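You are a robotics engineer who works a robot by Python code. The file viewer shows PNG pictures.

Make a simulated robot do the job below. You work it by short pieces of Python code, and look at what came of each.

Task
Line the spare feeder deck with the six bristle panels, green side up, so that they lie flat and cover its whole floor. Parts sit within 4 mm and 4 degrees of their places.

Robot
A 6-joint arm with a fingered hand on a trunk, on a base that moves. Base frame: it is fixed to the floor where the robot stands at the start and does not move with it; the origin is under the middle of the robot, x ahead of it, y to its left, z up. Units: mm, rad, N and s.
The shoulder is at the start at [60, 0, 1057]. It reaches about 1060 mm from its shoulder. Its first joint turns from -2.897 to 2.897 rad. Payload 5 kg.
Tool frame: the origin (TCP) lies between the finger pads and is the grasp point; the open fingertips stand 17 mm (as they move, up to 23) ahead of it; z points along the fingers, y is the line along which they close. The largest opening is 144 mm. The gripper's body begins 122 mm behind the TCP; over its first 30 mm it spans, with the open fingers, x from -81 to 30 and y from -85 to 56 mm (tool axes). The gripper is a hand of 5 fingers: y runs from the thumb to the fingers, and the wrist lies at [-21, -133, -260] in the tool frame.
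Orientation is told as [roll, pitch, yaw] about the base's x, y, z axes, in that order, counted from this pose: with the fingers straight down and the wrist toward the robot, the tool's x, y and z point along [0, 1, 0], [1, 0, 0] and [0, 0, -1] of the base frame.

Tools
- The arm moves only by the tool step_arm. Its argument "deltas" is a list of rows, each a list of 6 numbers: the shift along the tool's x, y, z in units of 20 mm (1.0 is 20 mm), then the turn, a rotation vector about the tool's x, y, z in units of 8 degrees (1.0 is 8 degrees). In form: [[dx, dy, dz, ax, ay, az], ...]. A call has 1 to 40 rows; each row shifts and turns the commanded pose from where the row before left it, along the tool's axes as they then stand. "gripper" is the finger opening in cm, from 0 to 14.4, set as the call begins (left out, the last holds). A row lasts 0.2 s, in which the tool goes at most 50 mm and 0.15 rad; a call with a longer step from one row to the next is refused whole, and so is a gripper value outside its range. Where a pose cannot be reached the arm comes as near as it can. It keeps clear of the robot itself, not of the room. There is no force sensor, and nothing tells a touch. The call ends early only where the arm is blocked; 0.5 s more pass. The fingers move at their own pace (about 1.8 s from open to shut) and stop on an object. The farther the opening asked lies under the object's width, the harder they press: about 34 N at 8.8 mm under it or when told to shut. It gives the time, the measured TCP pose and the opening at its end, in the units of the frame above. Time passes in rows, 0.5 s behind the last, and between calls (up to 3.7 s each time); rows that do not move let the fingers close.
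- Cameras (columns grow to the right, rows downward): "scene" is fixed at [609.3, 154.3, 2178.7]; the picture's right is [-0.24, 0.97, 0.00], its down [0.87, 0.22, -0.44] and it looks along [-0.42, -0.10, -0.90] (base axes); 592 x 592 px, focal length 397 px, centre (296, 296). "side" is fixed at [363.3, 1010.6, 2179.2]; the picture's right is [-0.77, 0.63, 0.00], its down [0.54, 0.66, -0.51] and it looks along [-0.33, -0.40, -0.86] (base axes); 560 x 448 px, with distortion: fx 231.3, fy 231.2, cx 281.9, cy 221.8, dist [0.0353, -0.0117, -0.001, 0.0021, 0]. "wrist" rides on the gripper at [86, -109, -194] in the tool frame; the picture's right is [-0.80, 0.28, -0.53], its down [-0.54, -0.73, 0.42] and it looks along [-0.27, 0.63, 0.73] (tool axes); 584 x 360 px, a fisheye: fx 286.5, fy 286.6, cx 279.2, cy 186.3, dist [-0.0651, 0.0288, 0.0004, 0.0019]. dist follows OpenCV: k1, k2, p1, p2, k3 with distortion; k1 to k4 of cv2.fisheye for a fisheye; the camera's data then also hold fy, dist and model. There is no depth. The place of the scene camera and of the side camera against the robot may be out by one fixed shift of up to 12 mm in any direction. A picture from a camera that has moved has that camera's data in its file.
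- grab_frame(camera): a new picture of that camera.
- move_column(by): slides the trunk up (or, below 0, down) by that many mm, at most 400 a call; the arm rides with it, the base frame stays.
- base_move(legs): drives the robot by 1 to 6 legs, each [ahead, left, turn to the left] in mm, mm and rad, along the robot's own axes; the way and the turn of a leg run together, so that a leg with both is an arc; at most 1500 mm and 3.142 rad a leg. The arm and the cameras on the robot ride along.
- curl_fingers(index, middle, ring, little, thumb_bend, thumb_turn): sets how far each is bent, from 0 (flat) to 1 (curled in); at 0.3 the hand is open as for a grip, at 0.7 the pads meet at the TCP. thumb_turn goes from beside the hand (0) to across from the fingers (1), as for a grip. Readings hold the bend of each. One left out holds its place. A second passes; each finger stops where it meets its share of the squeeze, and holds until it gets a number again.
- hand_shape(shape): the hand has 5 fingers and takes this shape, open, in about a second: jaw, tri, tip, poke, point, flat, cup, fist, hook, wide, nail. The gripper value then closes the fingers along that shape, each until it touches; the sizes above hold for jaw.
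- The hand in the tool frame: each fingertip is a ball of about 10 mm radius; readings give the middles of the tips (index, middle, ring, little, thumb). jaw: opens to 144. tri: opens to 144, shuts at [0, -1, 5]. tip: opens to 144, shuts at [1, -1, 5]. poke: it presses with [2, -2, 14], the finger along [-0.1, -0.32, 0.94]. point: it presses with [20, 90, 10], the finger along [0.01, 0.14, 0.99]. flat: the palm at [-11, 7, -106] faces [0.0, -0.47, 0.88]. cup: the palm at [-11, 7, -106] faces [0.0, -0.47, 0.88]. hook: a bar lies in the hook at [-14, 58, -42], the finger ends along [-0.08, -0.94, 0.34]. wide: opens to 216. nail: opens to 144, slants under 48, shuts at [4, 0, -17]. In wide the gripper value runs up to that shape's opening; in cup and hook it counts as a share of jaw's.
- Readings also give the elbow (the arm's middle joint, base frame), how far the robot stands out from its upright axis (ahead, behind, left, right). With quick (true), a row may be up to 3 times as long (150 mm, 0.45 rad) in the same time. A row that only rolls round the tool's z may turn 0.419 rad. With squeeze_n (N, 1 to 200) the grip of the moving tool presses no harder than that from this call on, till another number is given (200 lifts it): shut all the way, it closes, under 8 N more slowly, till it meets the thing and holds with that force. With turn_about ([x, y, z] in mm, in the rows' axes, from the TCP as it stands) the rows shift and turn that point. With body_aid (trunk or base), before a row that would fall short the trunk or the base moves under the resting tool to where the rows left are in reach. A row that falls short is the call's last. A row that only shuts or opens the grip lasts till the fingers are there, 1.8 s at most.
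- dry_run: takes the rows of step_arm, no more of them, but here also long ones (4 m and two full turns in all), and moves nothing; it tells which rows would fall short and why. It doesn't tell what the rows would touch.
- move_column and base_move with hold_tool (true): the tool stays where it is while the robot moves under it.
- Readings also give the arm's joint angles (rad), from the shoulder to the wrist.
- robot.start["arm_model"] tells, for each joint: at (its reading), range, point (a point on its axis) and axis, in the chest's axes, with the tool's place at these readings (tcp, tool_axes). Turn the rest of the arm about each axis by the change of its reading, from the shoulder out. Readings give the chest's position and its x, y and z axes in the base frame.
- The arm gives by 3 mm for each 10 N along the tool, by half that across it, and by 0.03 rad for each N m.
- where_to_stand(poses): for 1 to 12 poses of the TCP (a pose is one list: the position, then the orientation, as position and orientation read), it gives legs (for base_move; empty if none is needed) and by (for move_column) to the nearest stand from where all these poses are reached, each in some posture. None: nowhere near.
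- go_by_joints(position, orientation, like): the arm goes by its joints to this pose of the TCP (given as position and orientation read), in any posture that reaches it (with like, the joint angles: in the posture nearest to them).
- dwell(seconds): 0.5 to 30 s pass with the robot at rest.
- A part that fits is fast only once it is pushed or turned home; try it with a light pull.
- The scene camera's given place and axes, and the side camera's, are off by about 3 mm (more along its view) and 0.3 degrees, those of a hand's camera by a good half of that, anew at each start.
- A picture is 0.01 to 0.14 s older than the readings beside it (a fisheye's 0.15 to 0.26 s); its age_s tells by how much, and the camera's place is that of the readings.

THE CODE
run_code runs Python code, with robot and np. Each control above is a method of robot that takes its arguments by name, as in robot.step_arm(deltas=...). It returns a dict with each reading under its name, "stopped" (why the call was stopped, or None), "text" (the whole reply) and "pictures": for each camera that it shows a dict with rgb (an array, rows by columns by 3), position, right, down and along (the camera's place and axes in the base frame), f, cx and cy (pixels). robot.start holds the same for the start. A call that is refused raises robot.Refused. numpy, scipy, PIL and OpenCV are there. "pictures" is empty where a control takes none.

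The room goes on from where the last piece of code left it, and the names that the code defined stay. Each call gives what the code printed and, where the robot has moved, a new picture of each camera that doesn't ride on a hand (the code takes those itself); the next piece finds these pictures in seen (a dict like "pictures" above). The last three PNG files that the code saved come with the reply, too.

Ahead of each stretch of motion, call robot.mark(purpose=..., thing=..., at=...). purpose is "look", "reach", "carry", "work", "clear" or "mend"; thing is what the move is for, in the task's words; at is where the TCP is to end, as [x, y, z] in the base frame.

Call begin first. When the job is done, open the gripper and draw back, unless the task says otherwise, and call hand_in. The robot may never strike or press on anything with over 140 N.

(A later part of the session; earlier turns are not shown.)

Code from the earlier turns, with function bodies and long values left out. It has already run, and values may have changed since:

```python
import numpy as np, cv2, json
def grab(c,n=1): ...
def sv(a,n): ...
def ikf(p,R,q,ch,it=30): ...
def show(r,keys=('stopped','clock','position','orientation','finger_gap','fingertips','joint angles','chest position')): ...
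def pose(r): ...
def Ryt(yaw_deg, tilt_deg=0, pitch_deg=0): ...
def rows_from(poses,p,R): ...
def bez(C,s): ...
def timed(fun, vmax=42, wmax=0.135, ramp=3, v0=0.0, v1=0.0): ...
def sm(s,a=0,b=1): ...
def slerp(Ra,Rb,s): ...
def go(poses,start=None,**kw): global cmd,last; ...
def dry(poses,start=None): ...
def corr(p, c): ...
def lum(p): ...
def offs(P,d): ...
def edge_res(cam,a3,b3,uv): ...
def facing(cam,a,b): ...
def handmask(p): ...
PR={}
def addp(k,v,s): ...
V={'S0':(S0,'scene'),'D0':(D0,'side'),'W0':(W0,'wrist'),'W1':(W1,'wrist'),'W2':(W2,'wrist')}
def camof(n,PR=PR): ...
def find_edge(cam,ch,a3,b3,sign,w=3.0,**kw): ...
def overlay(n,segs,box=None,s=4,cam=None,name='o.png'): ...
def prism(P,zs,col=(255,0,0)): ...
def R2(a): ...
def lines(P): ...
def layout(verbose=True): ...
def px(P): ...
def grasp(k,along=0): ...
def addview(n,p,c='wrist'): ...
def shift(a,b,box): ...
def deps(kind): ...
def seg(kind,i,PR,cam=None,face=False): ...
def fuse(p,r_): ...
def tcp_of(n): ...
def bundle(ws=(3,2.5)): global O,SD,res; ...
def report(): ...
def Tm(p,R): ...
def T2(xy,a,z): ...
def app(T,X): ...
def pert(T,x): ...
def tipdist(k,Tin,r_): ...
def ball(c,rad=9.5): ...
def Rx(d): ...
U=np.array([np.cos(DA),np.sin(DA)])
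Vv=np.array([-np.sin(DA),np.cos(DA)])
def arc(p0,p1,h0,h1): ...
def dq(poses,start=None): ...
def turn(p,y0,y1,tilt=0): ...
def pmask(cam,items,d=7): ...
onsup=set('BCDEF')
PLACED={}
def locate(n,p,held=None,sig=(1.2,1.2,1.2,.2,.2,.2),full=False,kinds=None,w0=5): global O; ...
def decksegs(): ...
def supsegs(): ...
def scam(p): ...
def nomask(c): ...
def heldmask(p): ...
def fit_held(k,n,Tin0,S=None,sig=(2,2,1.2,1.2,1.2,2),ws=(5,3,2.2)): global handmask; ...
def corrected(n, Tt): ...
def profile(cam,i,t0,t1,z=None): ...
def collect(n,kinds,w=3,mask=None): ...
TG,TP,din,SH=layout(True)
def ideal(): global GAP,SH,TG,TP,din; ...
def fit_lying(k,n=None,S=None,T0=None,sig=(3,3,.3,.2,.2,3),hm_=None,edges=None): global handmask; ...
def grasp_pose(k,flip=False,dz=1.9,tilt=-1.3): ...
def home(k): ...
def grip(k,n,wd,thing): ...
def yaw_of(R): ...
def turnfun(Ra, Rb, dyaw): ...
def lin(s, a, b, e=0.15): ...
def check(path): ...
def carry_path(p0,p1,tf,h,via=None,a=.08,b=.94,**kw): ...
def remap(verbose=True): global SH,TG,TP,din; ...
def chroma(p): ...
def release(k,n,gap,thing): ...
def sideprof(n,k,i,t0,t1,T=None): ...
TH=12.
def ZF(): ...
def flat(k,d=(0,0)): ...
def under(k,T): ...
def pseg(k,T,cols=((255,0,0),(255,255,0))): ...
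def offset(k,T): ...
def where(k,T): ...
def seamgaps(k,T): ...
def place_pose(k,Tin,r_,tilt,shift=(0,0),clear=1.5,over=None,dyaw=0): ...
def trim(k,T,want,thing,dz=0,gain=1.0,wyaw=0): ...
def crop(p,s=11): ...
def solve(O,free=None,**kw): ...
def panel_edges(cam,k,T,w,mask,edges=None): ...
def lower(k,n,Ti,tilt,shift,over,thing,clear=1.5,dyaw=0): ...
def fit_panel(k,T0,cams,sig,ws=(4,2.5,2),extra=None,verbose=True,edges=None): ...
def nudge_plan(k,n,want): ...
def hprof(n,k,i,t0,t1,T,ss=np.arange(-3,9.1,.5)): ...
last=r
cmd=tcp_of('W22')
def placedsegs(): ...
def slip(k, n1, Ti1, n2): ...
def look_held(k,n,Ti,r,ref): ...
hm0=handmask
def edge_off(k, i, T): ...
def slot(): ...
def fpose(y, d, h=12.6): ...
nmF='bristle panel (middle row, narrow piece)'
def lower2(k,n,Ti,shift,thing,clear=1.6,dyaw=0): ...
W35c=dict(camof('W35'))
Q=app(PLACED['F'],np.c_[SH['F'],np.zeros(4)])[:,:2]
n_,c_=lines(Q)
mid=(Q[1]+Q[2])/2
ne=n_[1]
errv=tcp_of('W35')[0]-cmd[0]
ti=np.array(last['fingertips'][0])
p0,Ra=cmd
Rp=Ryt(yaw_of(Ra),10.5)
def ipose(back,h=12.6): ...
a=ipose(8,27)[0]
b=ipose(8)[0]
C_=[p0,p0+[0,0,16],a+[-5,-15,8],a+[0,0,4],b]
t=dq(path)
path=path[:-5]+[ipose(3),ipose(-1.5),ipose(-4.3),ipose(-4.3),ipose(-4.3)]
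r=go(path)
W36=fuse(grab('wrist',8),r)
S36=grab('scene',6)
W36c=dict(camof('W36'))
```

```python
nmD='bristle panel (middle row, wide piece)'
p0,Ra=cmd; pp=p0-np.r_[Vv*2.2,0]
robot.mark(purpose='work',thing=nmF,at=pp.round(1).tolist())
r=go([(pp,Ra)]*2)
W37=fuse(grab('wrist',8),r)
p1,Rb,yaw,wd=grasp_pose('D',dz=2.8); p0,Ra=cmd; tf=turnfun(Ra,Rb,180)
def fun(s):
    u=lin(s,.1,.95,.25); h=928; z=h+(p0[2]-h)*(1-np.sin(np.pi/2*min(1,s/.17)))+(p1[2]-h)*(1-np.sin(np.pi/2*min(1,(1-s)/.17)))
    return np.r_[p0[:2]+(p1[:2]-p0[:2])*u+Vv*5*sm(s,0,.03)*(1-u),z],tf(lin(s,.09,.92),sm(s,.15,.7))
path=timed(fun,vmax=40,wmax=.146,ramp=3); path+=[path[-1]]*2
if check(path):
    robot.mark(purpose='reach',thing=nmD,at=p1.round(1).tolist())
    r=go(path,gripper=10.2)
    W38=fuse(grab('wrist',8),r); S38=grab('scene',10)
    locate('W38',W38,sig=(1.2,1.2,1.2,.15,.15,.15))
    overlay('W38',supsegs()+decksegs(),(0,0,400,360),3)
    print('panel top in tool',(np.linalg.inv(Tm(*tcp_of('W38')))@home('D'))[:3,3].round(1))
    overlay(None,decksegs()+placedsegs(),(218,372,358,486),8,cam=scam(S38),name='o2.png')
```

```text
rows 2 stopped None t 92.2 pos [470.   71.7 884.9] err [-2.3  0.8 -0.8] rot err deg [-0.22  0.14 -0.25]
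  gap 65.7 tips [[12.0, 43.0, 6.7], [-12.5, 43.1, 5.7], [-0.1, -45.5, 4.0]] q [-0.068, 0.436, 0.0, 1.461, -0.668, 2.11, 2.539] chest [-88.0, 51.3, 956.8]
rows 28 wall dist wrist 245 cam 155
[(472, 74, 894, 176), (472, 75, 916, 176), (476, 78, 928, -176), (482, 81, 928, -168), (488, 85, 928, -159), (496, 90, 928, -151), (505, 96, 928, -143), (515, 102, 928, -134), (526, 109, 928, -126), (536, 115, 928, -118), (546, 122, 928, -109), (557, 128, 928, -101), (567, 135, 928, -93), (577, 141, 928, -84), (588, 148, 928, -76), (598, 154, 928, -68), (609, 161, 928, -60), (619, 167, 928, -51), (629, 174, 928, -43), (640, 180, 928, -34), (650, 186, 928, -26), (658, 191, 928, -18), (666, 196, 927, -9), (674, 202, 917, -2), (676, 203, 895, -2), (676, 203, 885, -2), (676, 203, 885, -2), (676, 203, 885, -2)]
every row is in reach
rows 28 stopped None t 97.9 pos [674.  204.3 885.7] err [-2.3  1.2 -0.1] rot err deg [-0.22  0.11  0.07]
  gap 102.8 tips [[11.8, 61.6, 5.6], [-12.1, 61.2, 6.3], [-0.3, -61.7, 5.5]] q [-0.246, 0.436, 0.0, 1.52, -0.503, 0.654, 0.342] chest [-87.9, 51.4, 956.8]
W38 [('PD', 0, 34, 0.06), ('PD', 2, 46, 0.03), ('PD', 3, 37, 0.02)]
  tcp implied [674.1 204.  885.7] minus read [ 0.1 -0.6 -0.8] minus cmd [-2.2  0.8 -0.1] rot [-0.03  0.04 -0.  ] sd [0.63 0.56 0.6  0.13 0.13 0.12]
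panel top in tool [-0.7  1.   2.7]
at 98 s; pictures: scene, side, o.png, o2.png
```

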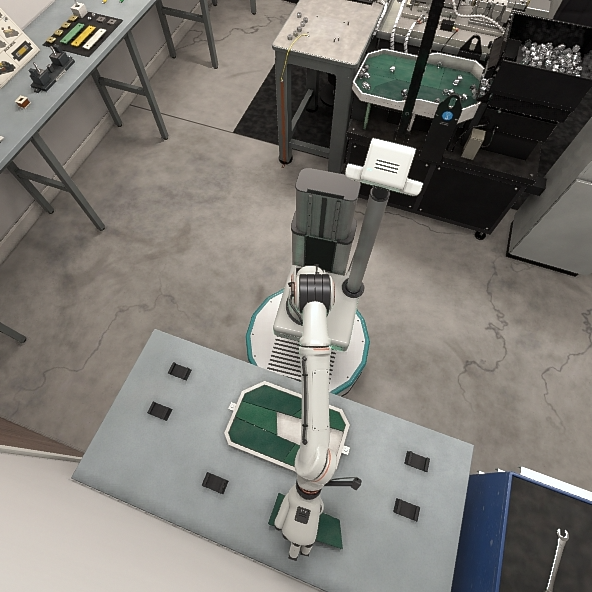

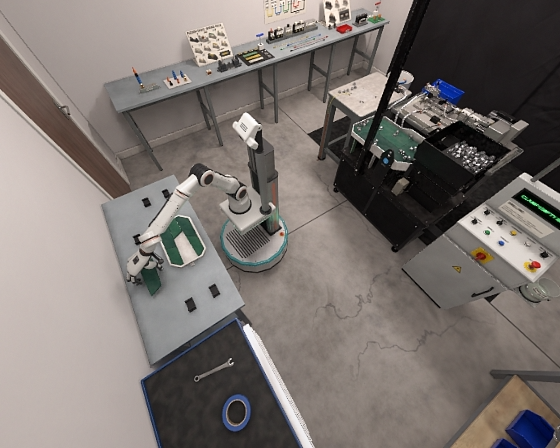

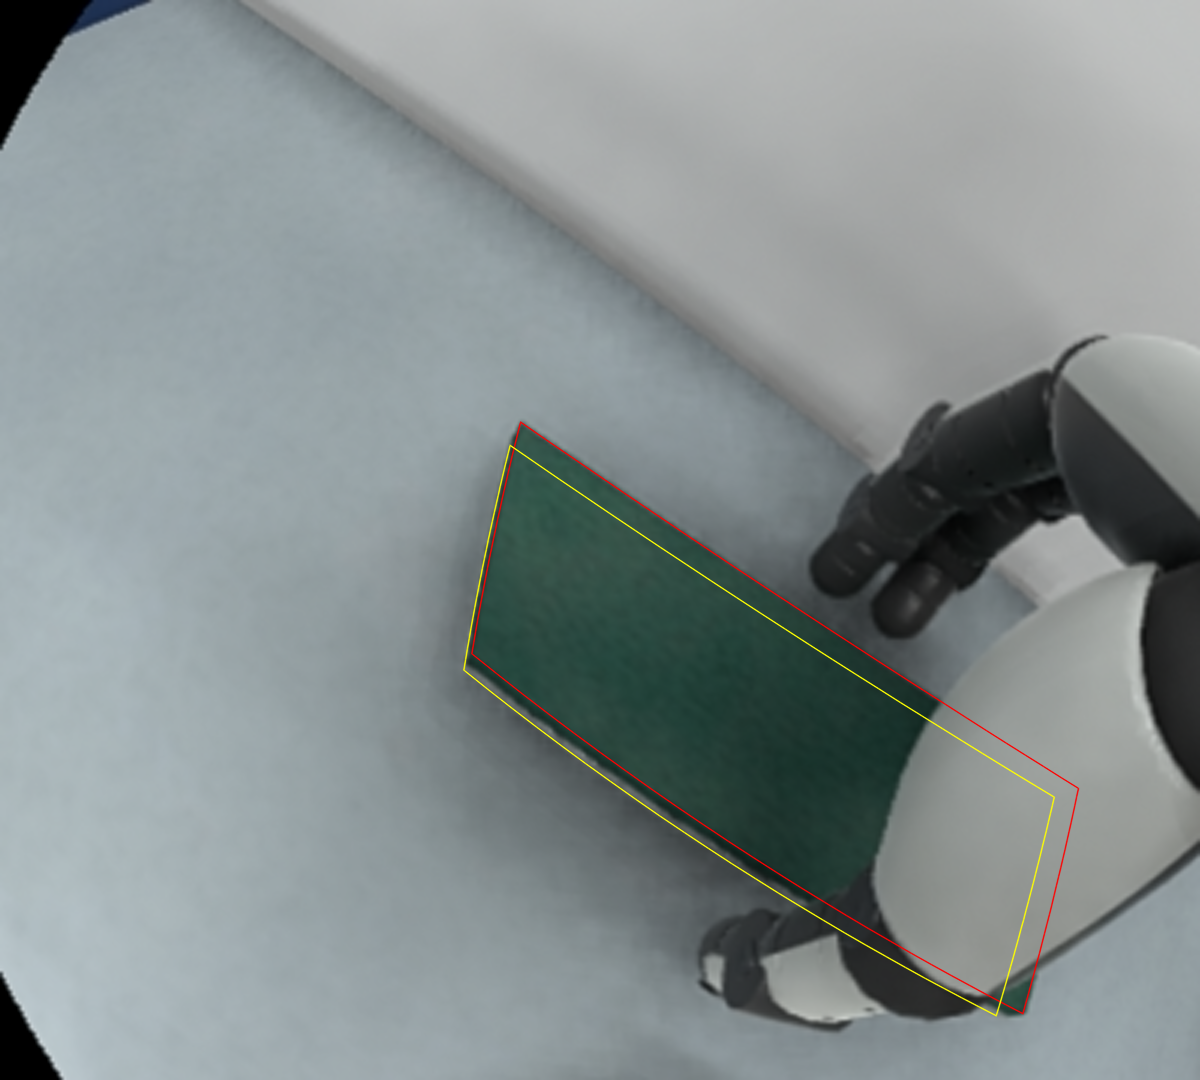

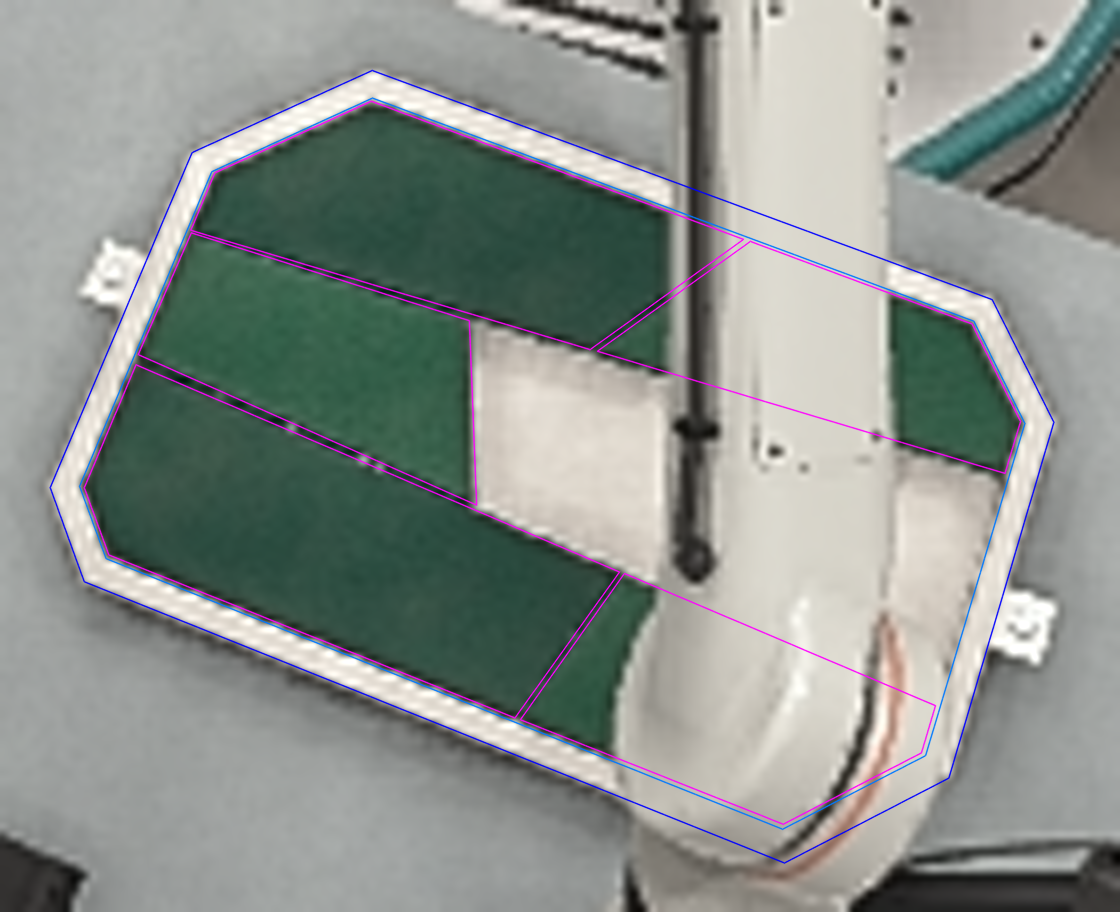

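```python
_c=cmd; locate('W37',W37,sig=(1.5,1.5,1.5,.15,.15,.15),kinds=['dout']); TF37=fit_lying('F','W37',None,hm_=hm0); fit_lying('C','W37',None,hm_=hm0)
fit_lying('F',None,S38,edges=(1,3))
robot.mark(purpose='reach',thing=nmD,at=cmd[0].round(1).tolist())
r=go([cmd]*3,gripper=round((wd-11)/10,2),squeeze_n=12)
W39=fuse(grab('wrist',8),r); S39=grab('scene',8); onsup.discard('D')
for key in ('position','right','down','along','tcp'): W39[key]=V['W38'][0][key]
addview('W39',W39); PR['vW39']=PR['vW38'].copy()
TD,TinD=fit_held('D','W39',np.linalg.inv(Tm(*tcp_of('W39')))@home('D'),None,sig=(3,3,.7,.7,.5,2))
overlay('W39',pseg('D',TD),(130,120,360,350),5)
```

```text
W37 [('dout', 0, 65, 0.03), ('dout', 1, 22, -0.0), ('dout', 2, 106, -0.01), ('dout', 6, 40, 0.01), ('dout', 7, 34, -0.01)]
  tcp implied [469.8  71.8 886.1] minus read [ 0.4 -0.   0.1] minus cmd [-206.4 -131.3    0.3] rot [-0.    0.04  0.12] sd [0.69 0.54 0.21 0.1  0.12 0.08]
fit F d [ 0.3   0.74 -0.21 -0.    0.02  0.28  0.  ] sd [0.15 0.11 0.2  0.19 0.17 0.13 0.12]
   [('w', 0, 84, -0.07, 0.1), ('w', 1, 18, -0.02, 0.11), ('w', 2, 61, -0.02, 0.07), ('w', 3, 25, -0.04, 0.07)]
F off place: across(+far) -0.3 along(+left) -1.0 yaw -0.57 underside z [-0.4 -0.3 -0.4 -0.5] corner gaps to rim [ 1.4 68.5 70.   1.9]
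fit C d [ 0.11 -0.28 -0.11 -0.02  0.02  0.04  0.  ] sd [0.12 0.17 0.27 0.19 0.19 0.1  0.12]
   [('w', 0, 15, -0.1, 0.09), ('w', 1, 98, 0.03, 0.1), ('w', 3, 71, -0.05, 0.15), ('w', 4, 27, 0.06, 0.05)]
C off place: across(+far) 1.2 along(+left) 0.4 yaw -0.03 underside z [-0.1 -0.1 -0.1 -0.1 -0.2] corner gaps to rim [ 2.1  1.5  1.4 64.3  3. ]
fit F d [-0.96  0.39 -0.   -0.   -0.    0.14  0.02] sd [2.24 0.42 0.3  0.2  0.2  1.33 0.11]
   [('s', 1, 10, -0.06, 0.08), ('s', 3, 6, -0.01, 0.05)]
F off place: across(+far) 0.9 along(+left) -0.5 yaw -0.71 underside z [-0.2 -0.1 -0.2 -0.3] corner gaps to rim [ 1.8 67.1 71.4  2.4]
rows 3 stopped None t 100.6 pos [674.2 203.8 885.9] err [-2.1  0.7  0.1] rot err deg [-0.11  0.16 -0.09]
  gap 70.0 tips [[12.0, 44.3, 5.9], [-11.7, 44.6, 4.8], [-0.2, -49.4, 4.8]] q [-0.244, 0.436, 0.0, 1.518, -0.501, 0.654, 0.34] chest [-87.8, 51.4, 956.8]
fit D d [-2.34  0.01  0.34  0.02 -0.46  0.81  0.  ] sd [0.38 0.29 0.61 0.5  0.33 0.35 0.12]
   [('w', 0, 46, 0.09, 0.16), ('w', 2, 70, 0.06, 0.18), ('w', 3, 38, -0.01, 0.18)]
  in hand [-0.8 -1.3  2.4] [-0.46  0.05 -0.81] [(8.79, -3.01), (8.77, -1.79), (9.4, -3.08)]
at 101 s; pictures: scene, side, o.png
```

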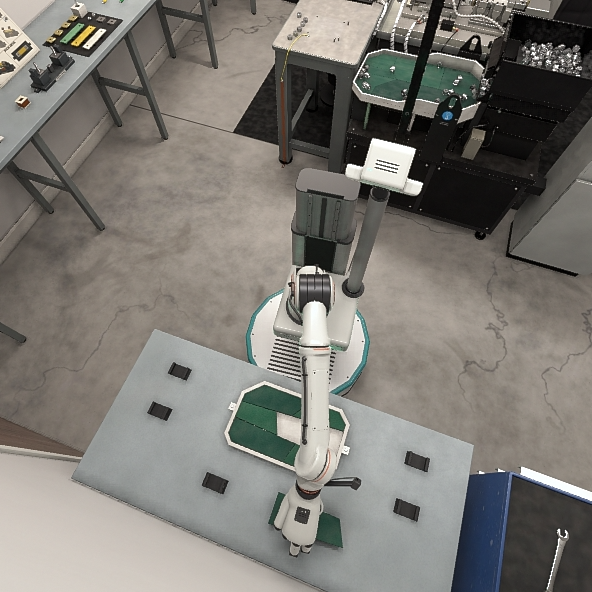

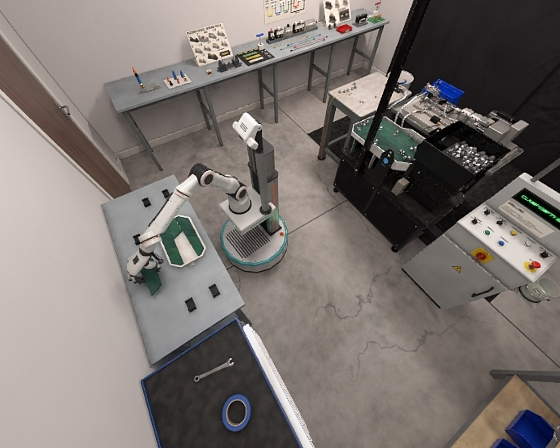

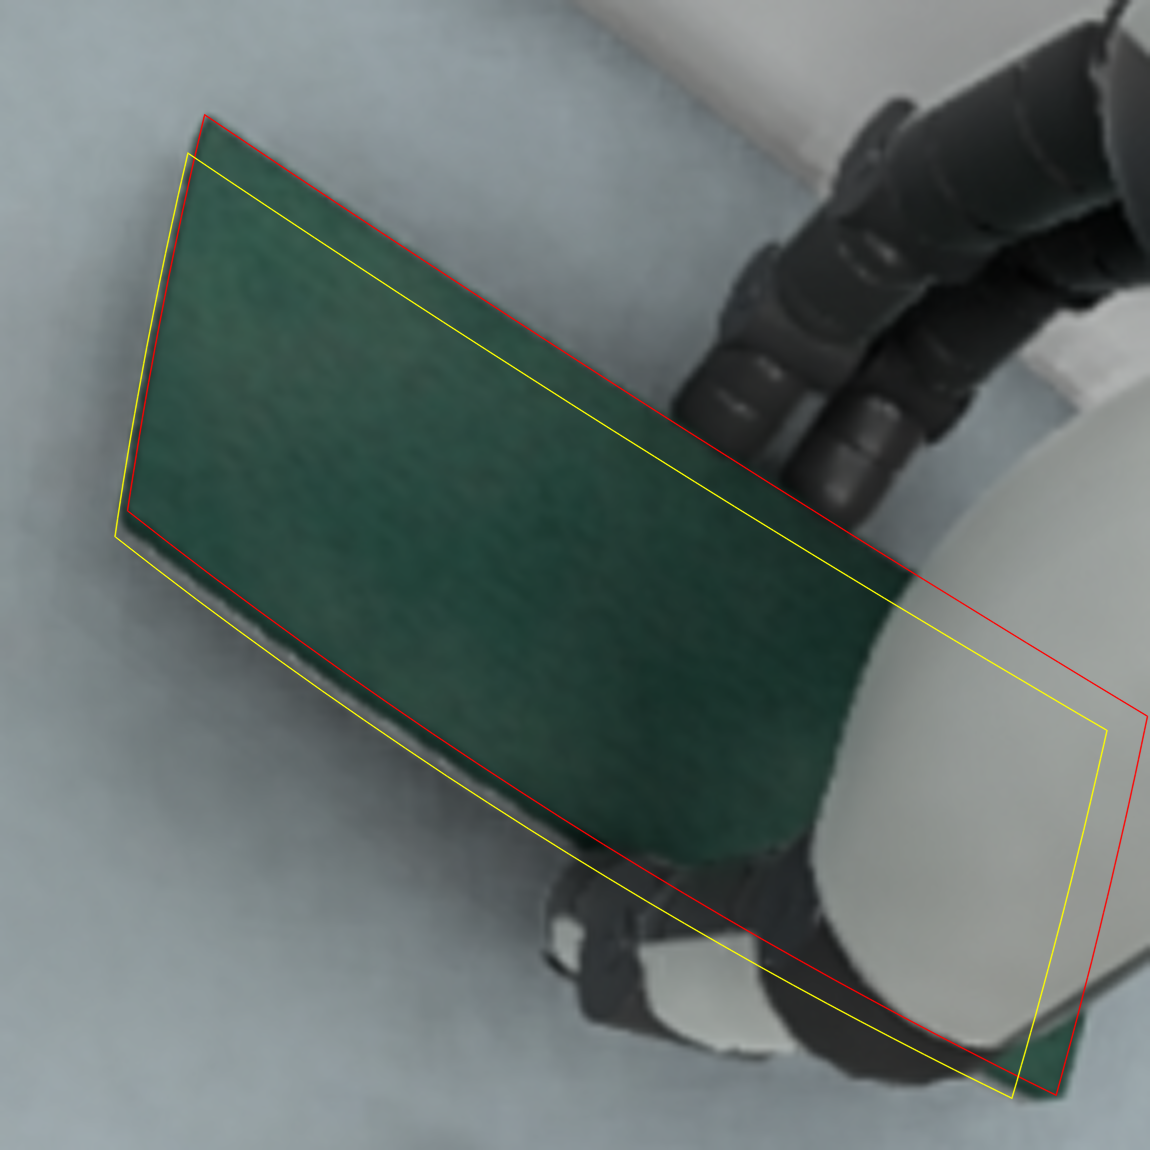

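```python
_held=heldmask
def heldmask(p):
    m=_held(p)
    if p.get('model')=='fisheye': cv2.fillPoly(m,[np.array([(324,340),(334,332),(372,307),(392,296),(400,359),(324,359)])],0)
    return m
PLACED['F']=T2(TG['F'][0]-0.3*U-1.0*Vv,TG['F'][1]+np.radians(-.55),ZF()+TH)
_fe=find_edge
def find_edge(cam,ch,a3,b3,sign,w=3.0,**kw):
    if cam.get('model')=='fisheye': kw.setdefault('step',1.5)
    return _fe(cam,ch,a3,b3,sign,w,**kw)
Ti0=np.linalg.inv(Tm(*tcp_of('W39')))@home('D')
TD,TinD=fit_held('D','W39',Ti0,None,sig=(3,3,.7,.7,.5,2))
TDs,TinDs=fit_held('D','W39',Ti0,S39,sig=(3,3,.7,.7,.5,2))
T38,Ti38=fit_held('D','W38',Ti0,S38,sig=(3,3,.7,.7,.5,2))
overlay('W39',pseg('D',TDs),(290,280,380,360),10)
```

```text
fit D d [-2.86 -0.03  1.37 -0.56 -0.19  0.5   0.  ] sd [0.23 0.28 0.29 0.4  0.27 0.26 0.12]
   [('w', 0, 71, 0.07, 0.18), ('w', 1, 10, -0.01, 0.21), ('w', 2, 92, 0.05, 0.19), ('w', 3, 50, 0.11, 0.09)]
  in hand [-0.9 -1.8  1.3] [-0.22 -0.54 -0.51] [(9.26, -3.71), (9.35, -2.73), (8.86, -4.3)]
fit D d [-2.55 -0.1   0.92 -0.98 -0.37  0.28 -0.14] sd [0.19 0.21 0.22 0.26 0.27 0.17 0.05]
   [('w', 0, 71, 0.21, 0.23), ('w', 1, 10, 0.03, 0.19), ('w', 2, 92, 0.05, 0.22), ('w', 3, 50, 0.41, 0.07), ('s', 0, 10, -0.16, 0.07), ('s', 1, 15, 0.03, 0.04), ('s', 2, 14, 0.12, 0.05), ('s', 3, 13, -0.04, 0.07)]
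  in hand [-1.  -1.5  1.8] [-0.42 -0.96 -0.3 ] [(8.89, -3.32), (9.08, -2.52), (9.18, -3.67)]
fit D d [-0.44  0.12  0.64 -0.45 -0.18 -0.19 -0.14] sd [0.19 0.19 0.21 0.26 0.25 0.18 0.05]
   [('w', 0, 87, 0.14, 0.25), ('w', 1, 7, -0.05, 0.27), ('w', 2, 92, 0.01, 0.12), ('w', 3, 49, 0.1, 0.11), ('s', 0, 10, -0.14, 0.1), ('s', 1, 15, -0.0, 0.08), ('s', 2, 14, 0.08, 0.05), ('s', 3, 13, 0.02, 0.07)]
  in hand [-0.6  0.6  2.1] [-0.2  -0.45  0.18] [(23.98, -2.38), (23.7, -3.18), (23.39, -4.49)]
at 101 s; pictures: o.png
```

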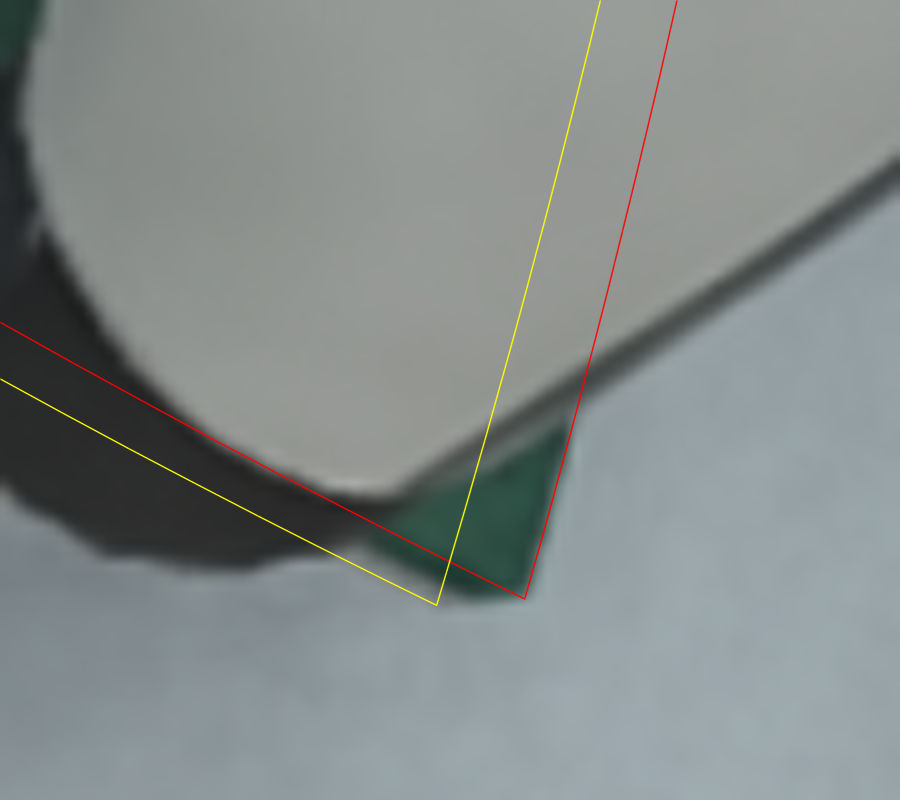

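```python
shD=0.9*U-0.8*Vv
Tt,Tp=place_pose('D',TinDs,last,0,shD,over=(TH,TH,TH),clear=2.3); where('D',Tp); seamgaps('D',Tp); slot()
p1=Tt[:3,3]+[0,0,6]; tf=turnfun(cmd[1],Tt[:3,:3],-180)
pathD=carry_path(cmd[0],p1,tf,928); pathD+=[pathD[-1]]*2
ok=check(pathD); print(ok)
print(last['joint angles'])
for p,R in pathD[:6]: print(under('D',Tm(p,R)@TinDs)[:,2].round(1))
print(SH['D'])
```

```text
tip clearances [4.1 4.9 2.3] underside above floor [17.3 17.3 17.3 17.3] tcp [441.1 160.8 892.2] [  0.7  -0.8 177.4]
D off place: across(+far) 0.9 along(+left) -0.8 yaw 0.00 underside z [17.3 17.3 17.3 17.3] corner gaps to rim [68.   3.4  3.4 70.7]
   least gaps to neighbours {'A': 1.7, 'C': 2.0, 'B': 2.9, 'E': 2.9, 'F': 1.2}
  A into the slot by [-1.  -1.2] [254. 128.]
  C into the slot by [-1.4 -1.2] [126. -80.]
  B into the slot by [-0.6 -0.4] [ 97. 264.]
  E into the slot by [-0.4 -0.4] [-75.  94.]
rows 28 wall dist wrist 231 cam 169
[(676, 203, 894, -2), (675, 202, 916, -2), (665, 201, 927, -9), (657, 199, 928, -17), (649, 198, 928, -25), (639, 196, 928, -34), (627, 194, 928, -42), (616, 192, 928, -50), (605, 190, 928, -58), (594, 188, 928, -66), (582, 186, 928, -74), (571, 184, 928, -82), (560, 182, 928, -91), (549, 180, 928, -99), (537, 178, 928, -107), (526, 176, 928, -115), (515, 174, 928, -123), (504, 172, 928, -131), (492, 170, 928, -139), (481, 168, 928, -148), (470, 166, 928, -156), (461, 164, 928, -164), (454, 163, 927, -172), (446, 161, 923, -179), (441, 160, 907, 177), (441, 160, 898, 177), (441, 160, 898, 177), (441, 160, 898, 177)]
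every row is in reach
True
[-0.244, 0.436, 0.0, 1.518, -0.501, 0.654, 0.34]
[879.6 881.8 882.7 879.9]
[901.6 903.8 904.7 901.9]
[912.7 914.9 915.8 913. ]
[912.7 915.  915.8 913. ]
[912.7 915.  915.8 913. ]
[912.7 915.  915.8 913. ]
[[ -25.24020939   94.43428017]
 [ -52.12859436  -91.69639888]
 [  32.79894689 -101.23931372]
 [  42.03092657  116.40047067]]
at 101 s; pictures: scene, side
```

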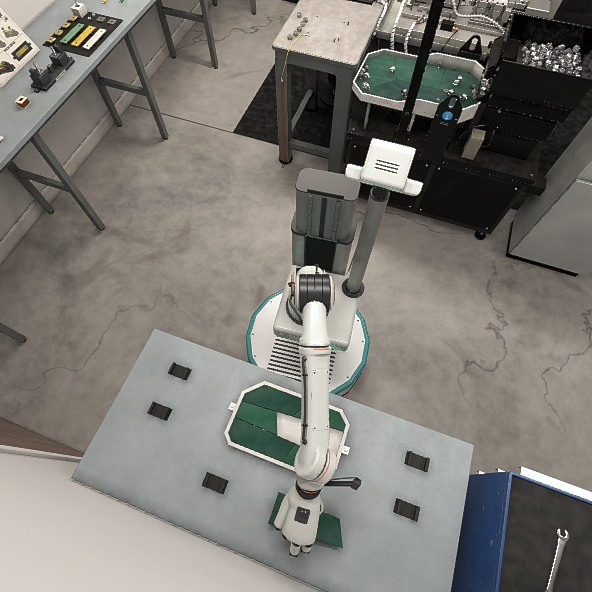

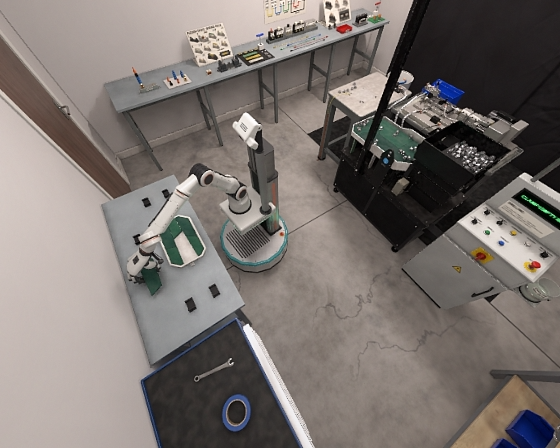

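```python
robot.mark(purpose='carry',thing=nmD,at=p1.round(1).tolist())
r=go(pathD)
T,TiD=look_held('D','W40',TinDs,r,'W39')
print(TiD[:3,3].round(2))
overlay('W40',decksegs()+placedsegs()+pseg('D',T,((255,255,0),)),(60,40,400,360),3)
```

```text
rows 28 stopped None t 106.5 pos [440.9 158.6 899.7] err [-0.2 -2.2  1.5] rot err deg [-0.4   0.26  0.05]
  gap 69.6 tips [[12.0, 44.3, 5.9], [-11.6, 44.0, 6.5], [-1.3, -49.2, 3.7]] q [-0.211, 0.548, 0.0, 1.314, -0.831, 2.494, 2.424] chest [-87.9, 51.4, 956.8]
W40 [('dout', 0, 75, 0.01), ('dout', 2, 132, -0.0), ('dout', 6, 96, -0.01), ('dout', 7, 42, -0.0)]
  tcp implied [439.9 159.2 900.1] minus read [-0.5  0.2  0.2] minus cmd [-1.2 -1.6  1.9] rot [ 0.03  0.06 -0.02] sd [0.65 0.5  0.23 0.09 0.1  0.08]
slip [ 0.11 -0.12 -0.14  0.99  0.59 -0.3 ] corr 0.94 px [0.52 0.55]
D off place: across(+far) -0.2 along(+left) -2.7 yaw -0.19 underside z [27.4 23.1 22.5 27.6] corner gaps to rim [69.4  5.5  5.2 69.2]
   least gaps to neighbours {'A': 2.4, 'C': 3.3, 'B': 1.6, 'E': 1.2, 'F': 0.2}
fit D d [ 0.22 -0.27 -0.24  0.05  0.12 -0.01 -0.12] sd [0.28 0.26 0.39 0.39 0.25 0.24 0.09]
   [('w', 0, 73, -0.05, 0.17), ('w', 1, 8, -0.03, 0.2), ('w', 2, 25, 0.02, 0.44), ('w', 3, 49, 0.33, 0.21), ('s', 0, 7, -0.24, 0.11), ('s', 1, 13, 0.17, 0.14)]
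  in hand [-1.3 -1.2  2.2] [0.12 0.05 0.01] [(8.51, -2.57), (8.26, -3.07), (9.2, -2.83)]
D off place: across(+far) -0.4 along(+left) -2.5 yaw -0.20 underside z [27.3 22.9 22.1 27.4] corner gaps to rim [69.7  5.3  5.  68.9]
[-1.07 -1.43  1.91]
at 107 s; pictures: scene, side, o.png
```

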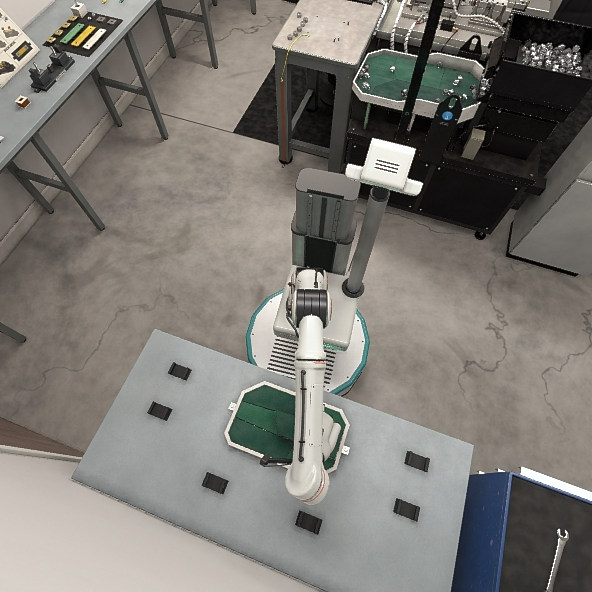

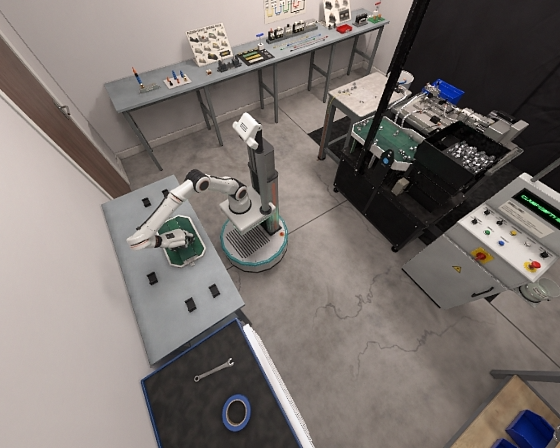

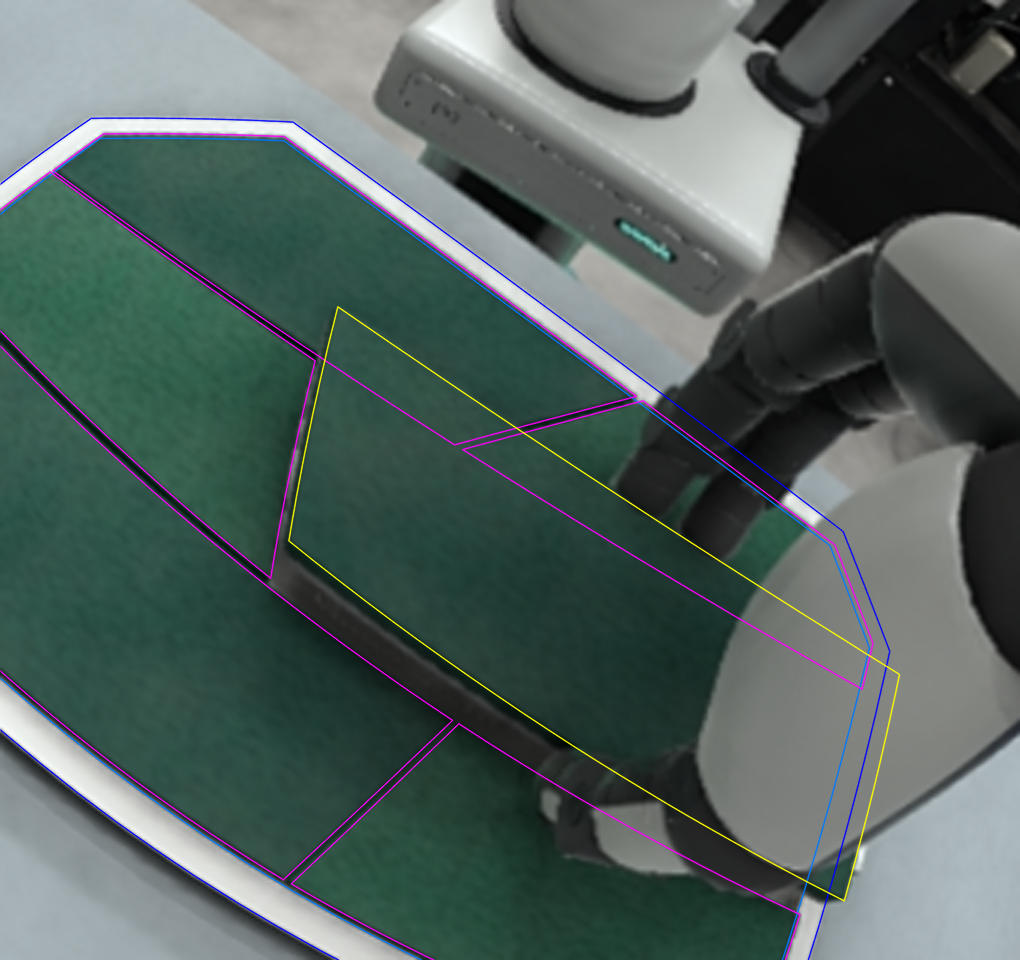

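```python
TiD2=TiD.copy(); TiD2[:3,3]=(TiD[:3,3]+np.array([-1.3,-1.2,2.2]))/2
shD=1.0*U-0.9*Vv
r=lower2('D','W40',TiD2,shD,nmD,clear=2.2)
T,TiD3=look_held('D','W41',TiD2,r,'W40')
print(TiD3[:3,3].round(2))
overlay('W41',decksegs()+placedsegs()+pseg('D',T,((255,255,0),)),(100,100,380,350),3.6)
```

```text
tip clearances [3.8 3.3 2.2] underside above floor [16.3 16.3 16.3 16.3] tcp [441.5 160.4 891.5] [ -0.2  -1.4 177.7]
D off place: across(+far) 1.0 along(+left) -0.9 yaw 0.00 underside z [16.3 16.3 16.3 16.3] corner gaps to rim [67.9  3.5  3.5 70.8]
   least gaps to neighbours {'A': 1.6, 'C': 1.9, 'B': 3.0, 'E': 3.0, 'F': 1.1}
move [ 1.6  1.2 -8.6] [1.35 0.24 0.19]
rows 5 stopped None t 107.6 pos [444.3 160.7 890.9] err [ 1.6 -1.3  1.3] rot err deg [ 0.03  0.17 -0.  ]
  gap 69.6 tips [[11.7, 42.7, 6.2], [-11.6, 44.0, 6.5], [1.1, -49.4, 4.9]] q [-0.202, 0.562, 0.0, 1.316, -0.792, 2.466, 2.423] chest [-87.9, 51.4, 956.8]
W41 [('dout', 0, 74, 0.01), ('dout', 2, 135, 0.02), ('dout', 6, 98, 0.01), ('dout', 7, 43, -0.02)]
  tcp implied [442.7 161.1 891.4] minus read [-0.8 -0.4 -0.4] minus cmd [-0.  -0.9  1.8] rot [-0.05  0.04  0.01] sd [0.67 0.49 0.26 0.1  0.1  0.08]
slip [-0.11 -0.09 -0.21 -0.39 -0.32  0.97] corr 0.96 px [0.61 1.05]
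D off place: across(+far) 2.2 along(+left) 0.2 yaw 0.89 underside z [14.7 16.9 17.5 14.8] corner gaps to rim [65.4  1.8  3.1 73.8]
   least gaps to neighbours {'A': 0.2, 'C': -0.6, 'B': 2.7, 'E': 5.3, 'F': 0.4}
fit D d [-0.12  0.08  0.09 -0.11  0.14 -0.22  0.01] sd [0.3  0.24 0.41 0.4  0.27 0.26 0.09]
   [('w', 0, 72, -0.02, 0.31), ('w', 1, 8, 0.02, 0.14), ('w', 2, 26, 0.06, 0.51), ('w', 3, 50, 0.05, 0.19), ('s', 1, 13, 0.02, 0.13)]
  in hand [-1.2 -1.5  2.2] [ 0.13 -0.13  0.22] [(7.41, -3.04), (8.45, -3.42), (9.32, -3.73)]
D off place: across(+far) 2.3 along(+left) 0.1 yaw 0.67 underside z [14.7 17.3 17.7 14.5] corner gaps to rim [65.5  2.   3.  73.5]
[-1.28 -1.43  2.26]
at 108 s; pictures: scene, side, o.png
```

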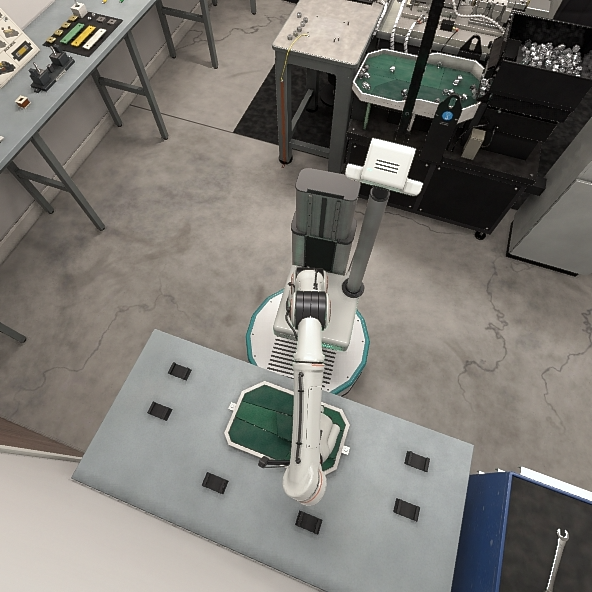

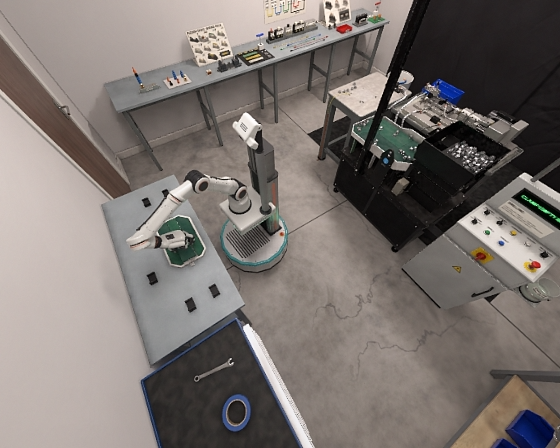

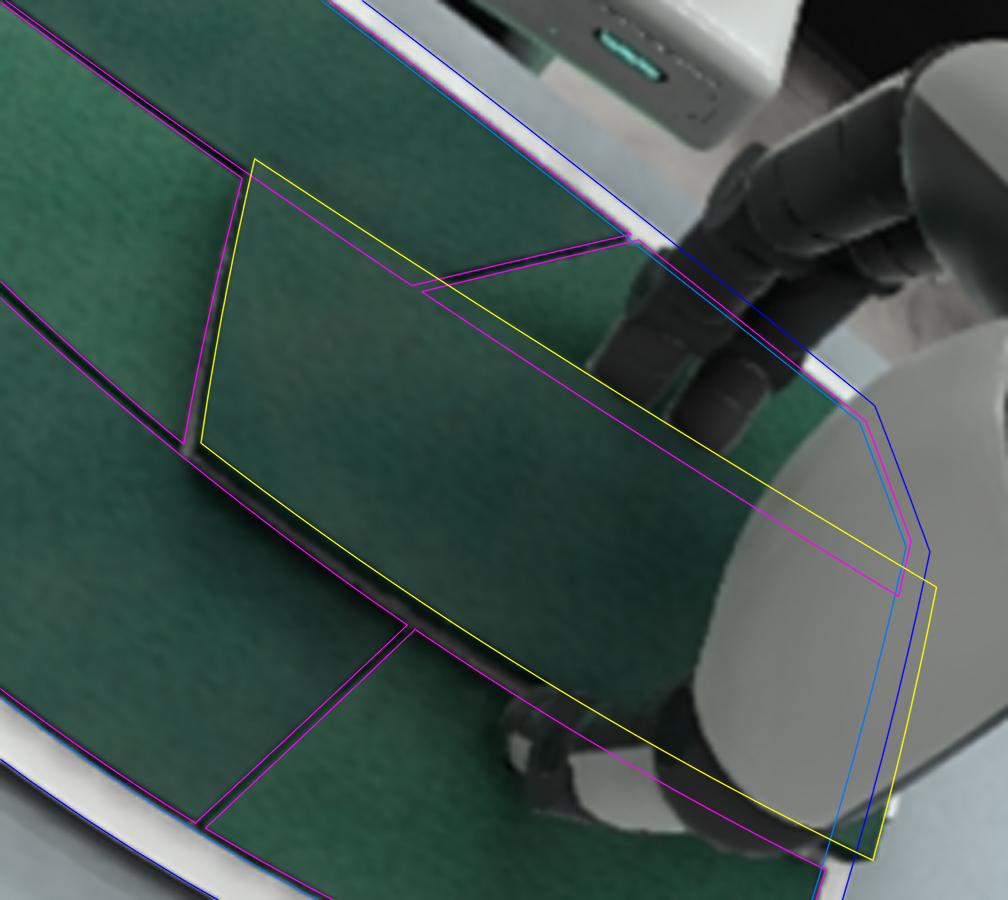

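```python
for k in 'AC':
    try: Tk=fit_lying(k,'W41',None,PLACED[k]); 
    except Exception as e: print(k,e)
r=trim('D',T,1.0*U-0.9*Vv,nmD,dz=0.9,wyaw=0.45)
T,TiD4=look_held('D','W42',TiD3,r,'W41')
print(TiD4[:3,3].round(2))
```

```text
fit A d [-0.01 -0.09 -0.09  0.01 -0.04  0.02  0.  ] sd [0.11 0.2  0.25 0.14 0.2  0.09 0.12]
   [('w', 0, 9, 0.05, 0.12), ('w', 1, 5, -0.06, 0.05), ('w', 2, 29, 0.01, 0.07), ('w', 3, 32, -0.15, 0.05)]
A off place: across(+far) 1.2 along(+left) 0.5 yaw 0.12 underside z [-0.1 -0.1 -0.1 -0.1 -0.1] corner gaps to rim [ 1.6  2.2 64.2  1.3  1.5]
fit C d [ 0.07 -0.43 -0.09  0.    0.04  0.03  0.  ] sd [0.16 0.36 0.28 0.2  0.19 0.13 0.12]
   [('w', 1, 129, -0.17, 0.07), ('w', 3, 88, 0.0, 0.16), ('w', 4, 28, 0.01, 0.09)]
C off place: across(+far) 1.2 along(+left) 0.6 yaw -0.04 underside z [-0.1 -0.1 -0.1 -0.1 -0.1] corner gaps to rim [ 2.2  1.5  1.3 64.3  3.2]
trim [-1.3 -0.9] -0.44
rows 4 stopped None t 108.5 pos [441.4 160.7 892.7] err [-0.  -0.4  2.2] rot err deg [-0.07  0.35 -0.08]
  gap 69.6 tips [[11.7, 42.7, 6.2], [-11.6, 44.0, 6.5], [1.1, -49.4, 4.9]] q [-0.201, 0.553, 0.0, 1.328, -0.784, 2.459, 2.435] chest [-87.9, 51.4, 956.8]
W42 [('dout', 0, 73, -0.01), ('dout', 2, 130, 0.0), ('dout', 6, 99, 0.0), ('dout', 7, 43, 0.01)]
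  tcp implied [441.1 160.2 892.4] minus read [ 0.5  0.  -0.3] minus cmd [-0.3 -0.9  1.9] rot [ 0.03 -0.03  0.04] sd [0.65 0.49 0.22 0.09 0.1  0.08]
slip [-0.17  0.35  0.28 -0.04  0.22 -0.43] corr 0.96 px [0.18 0.42]
D off place: across(+far) 1.0 along(+left) -1.2 yaw -0.05 underside z [16.1 18.4 18.6 15.9] corner gaps to rim [68.   3.9  3.8 70.6]
   least gaps to neighbours {'A': 1.5, 'C': 2.0, 'B': 3.0, 'E': 2.8, 'F': 0.8}
fit D d [ 0.03 -0.09 -0.12  0.03  0.2   0.   -0.01] sd [0.27 0.23 0.39 0.4  0.25 0.23 0.09]
   [('w', 0, 72, -0.03, 0.23), ('w', 1, 8, -0.01, 0.17), ('w', 2, 25, -0.01, 0.39), ('w', 3, 49, 0.04, 0.19), ('s', 1, 13, -0.0, 0.07)]
  in hand [-1.  -1.6  2.1] [ 0.2   0.02 -0.  ] [(7.41, -2.91), (8.53, -3.25), (9.24, -4.03)]
D off place: across(+far) 1.0 along(+left) -1.2 yaw -0.04 underside z [16.1 18.4 18.3 15.7] corner gaps to rim [68.   3.8  3.7 70.7]
[-0.93 -1.61  1.98]
at 109 s; pictures: scene, side
```

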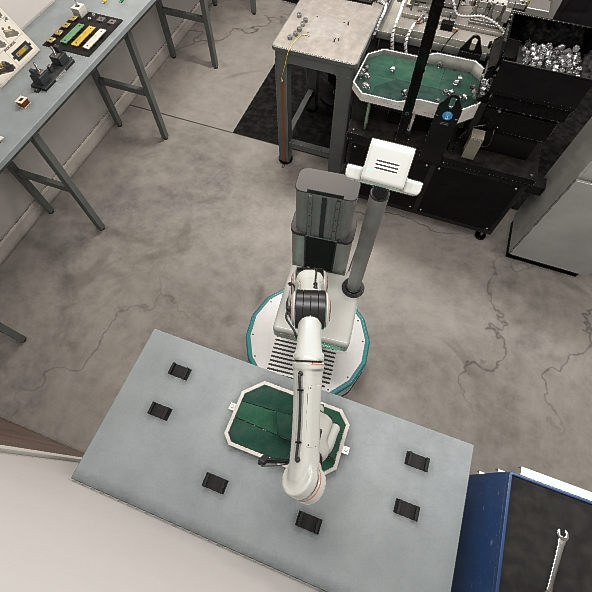

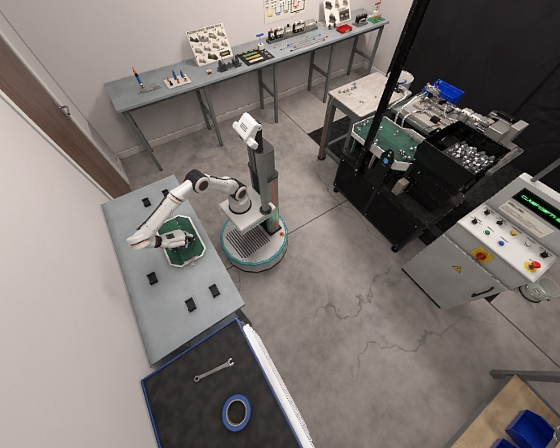

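```python
release('D','W43',8.3,nmD)
```

```text
rows 3 stopped None t 110.2 pos [441.4 160.8 893. ] err [-0.  -0.3  2.5] rot err deg [-0.07  0.35 -0.08]
  gap 82.0 tips [[12.9, 51.3, 6.2], [-13.2, 51.0, 5.7], [0.1, -53.4, 4.3]] q [-0.201, 0.553, 0.0, 1.326, -0.785, 2.461, 2.433] chest [-87.9, 51.4, 956.8]
W43 [('dout', 0, 72, -0.01), ('dout', 2, 128, 0.01), ('dout', 6, 97, 0.01), ('dout', 7, 43, 0.02)]
  tcp implied [440.2 160.3 892.5] minus read [-0.5  0.1 -0.5] minus cmd [-1.3 -0.7  2. ] rot [0.03 0.01 0.04] sd [0.65 0.49 0.22 0.09 0.1  0.08]
fit D d [ 0.88 -0.23  0.38 -0.49 -0.95 -0.48 -0.04] sd [0.73 0.31 2.18 1.23 2.27 0.44 0.09]
   [('w', 0, 64, -0.01, 0.07), ('w', 1, 3, -0.05, 0.28), ('w', 3, 48, 0.05, 0.1), ('s', 1, 12, 0.05, 0.06)]
D off place: across(+far) -1.1 along(+left) 0.2 yaw -0.47 underside z [-0.8  0.3  1.8  0.1] corner gaps to rim [70.8  2.7  2.  67.7]
fit D d [ 0.72 -0.35  0.03 -0.02  0.   -0.38 -0.03] sd [0.27 0.21 0.26 0.18 0.19 0.24 0.09]
   [('w', 0, 64, -0.01, 0.08), ('w', 1, 3, -0.04, 0.29), ('w', 3, 48, 0.04, 0.16), ('s', 1, 12, 0.03, 0.06)]
D off place: across(+far) -0.7 along(+left) 0.3 yaw -0.38 underside z [-0.   0.1  0.1 -0. ] corner gaps to rim [70.3  2.6  2.  68.2]
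   least gaps to neighbours {'A': 2.7, 'C': 4.0, 'B': 1.0, 'E': 0.5, 'F': 3.4}
at 110 s; pictures: scene, side, o.png
```

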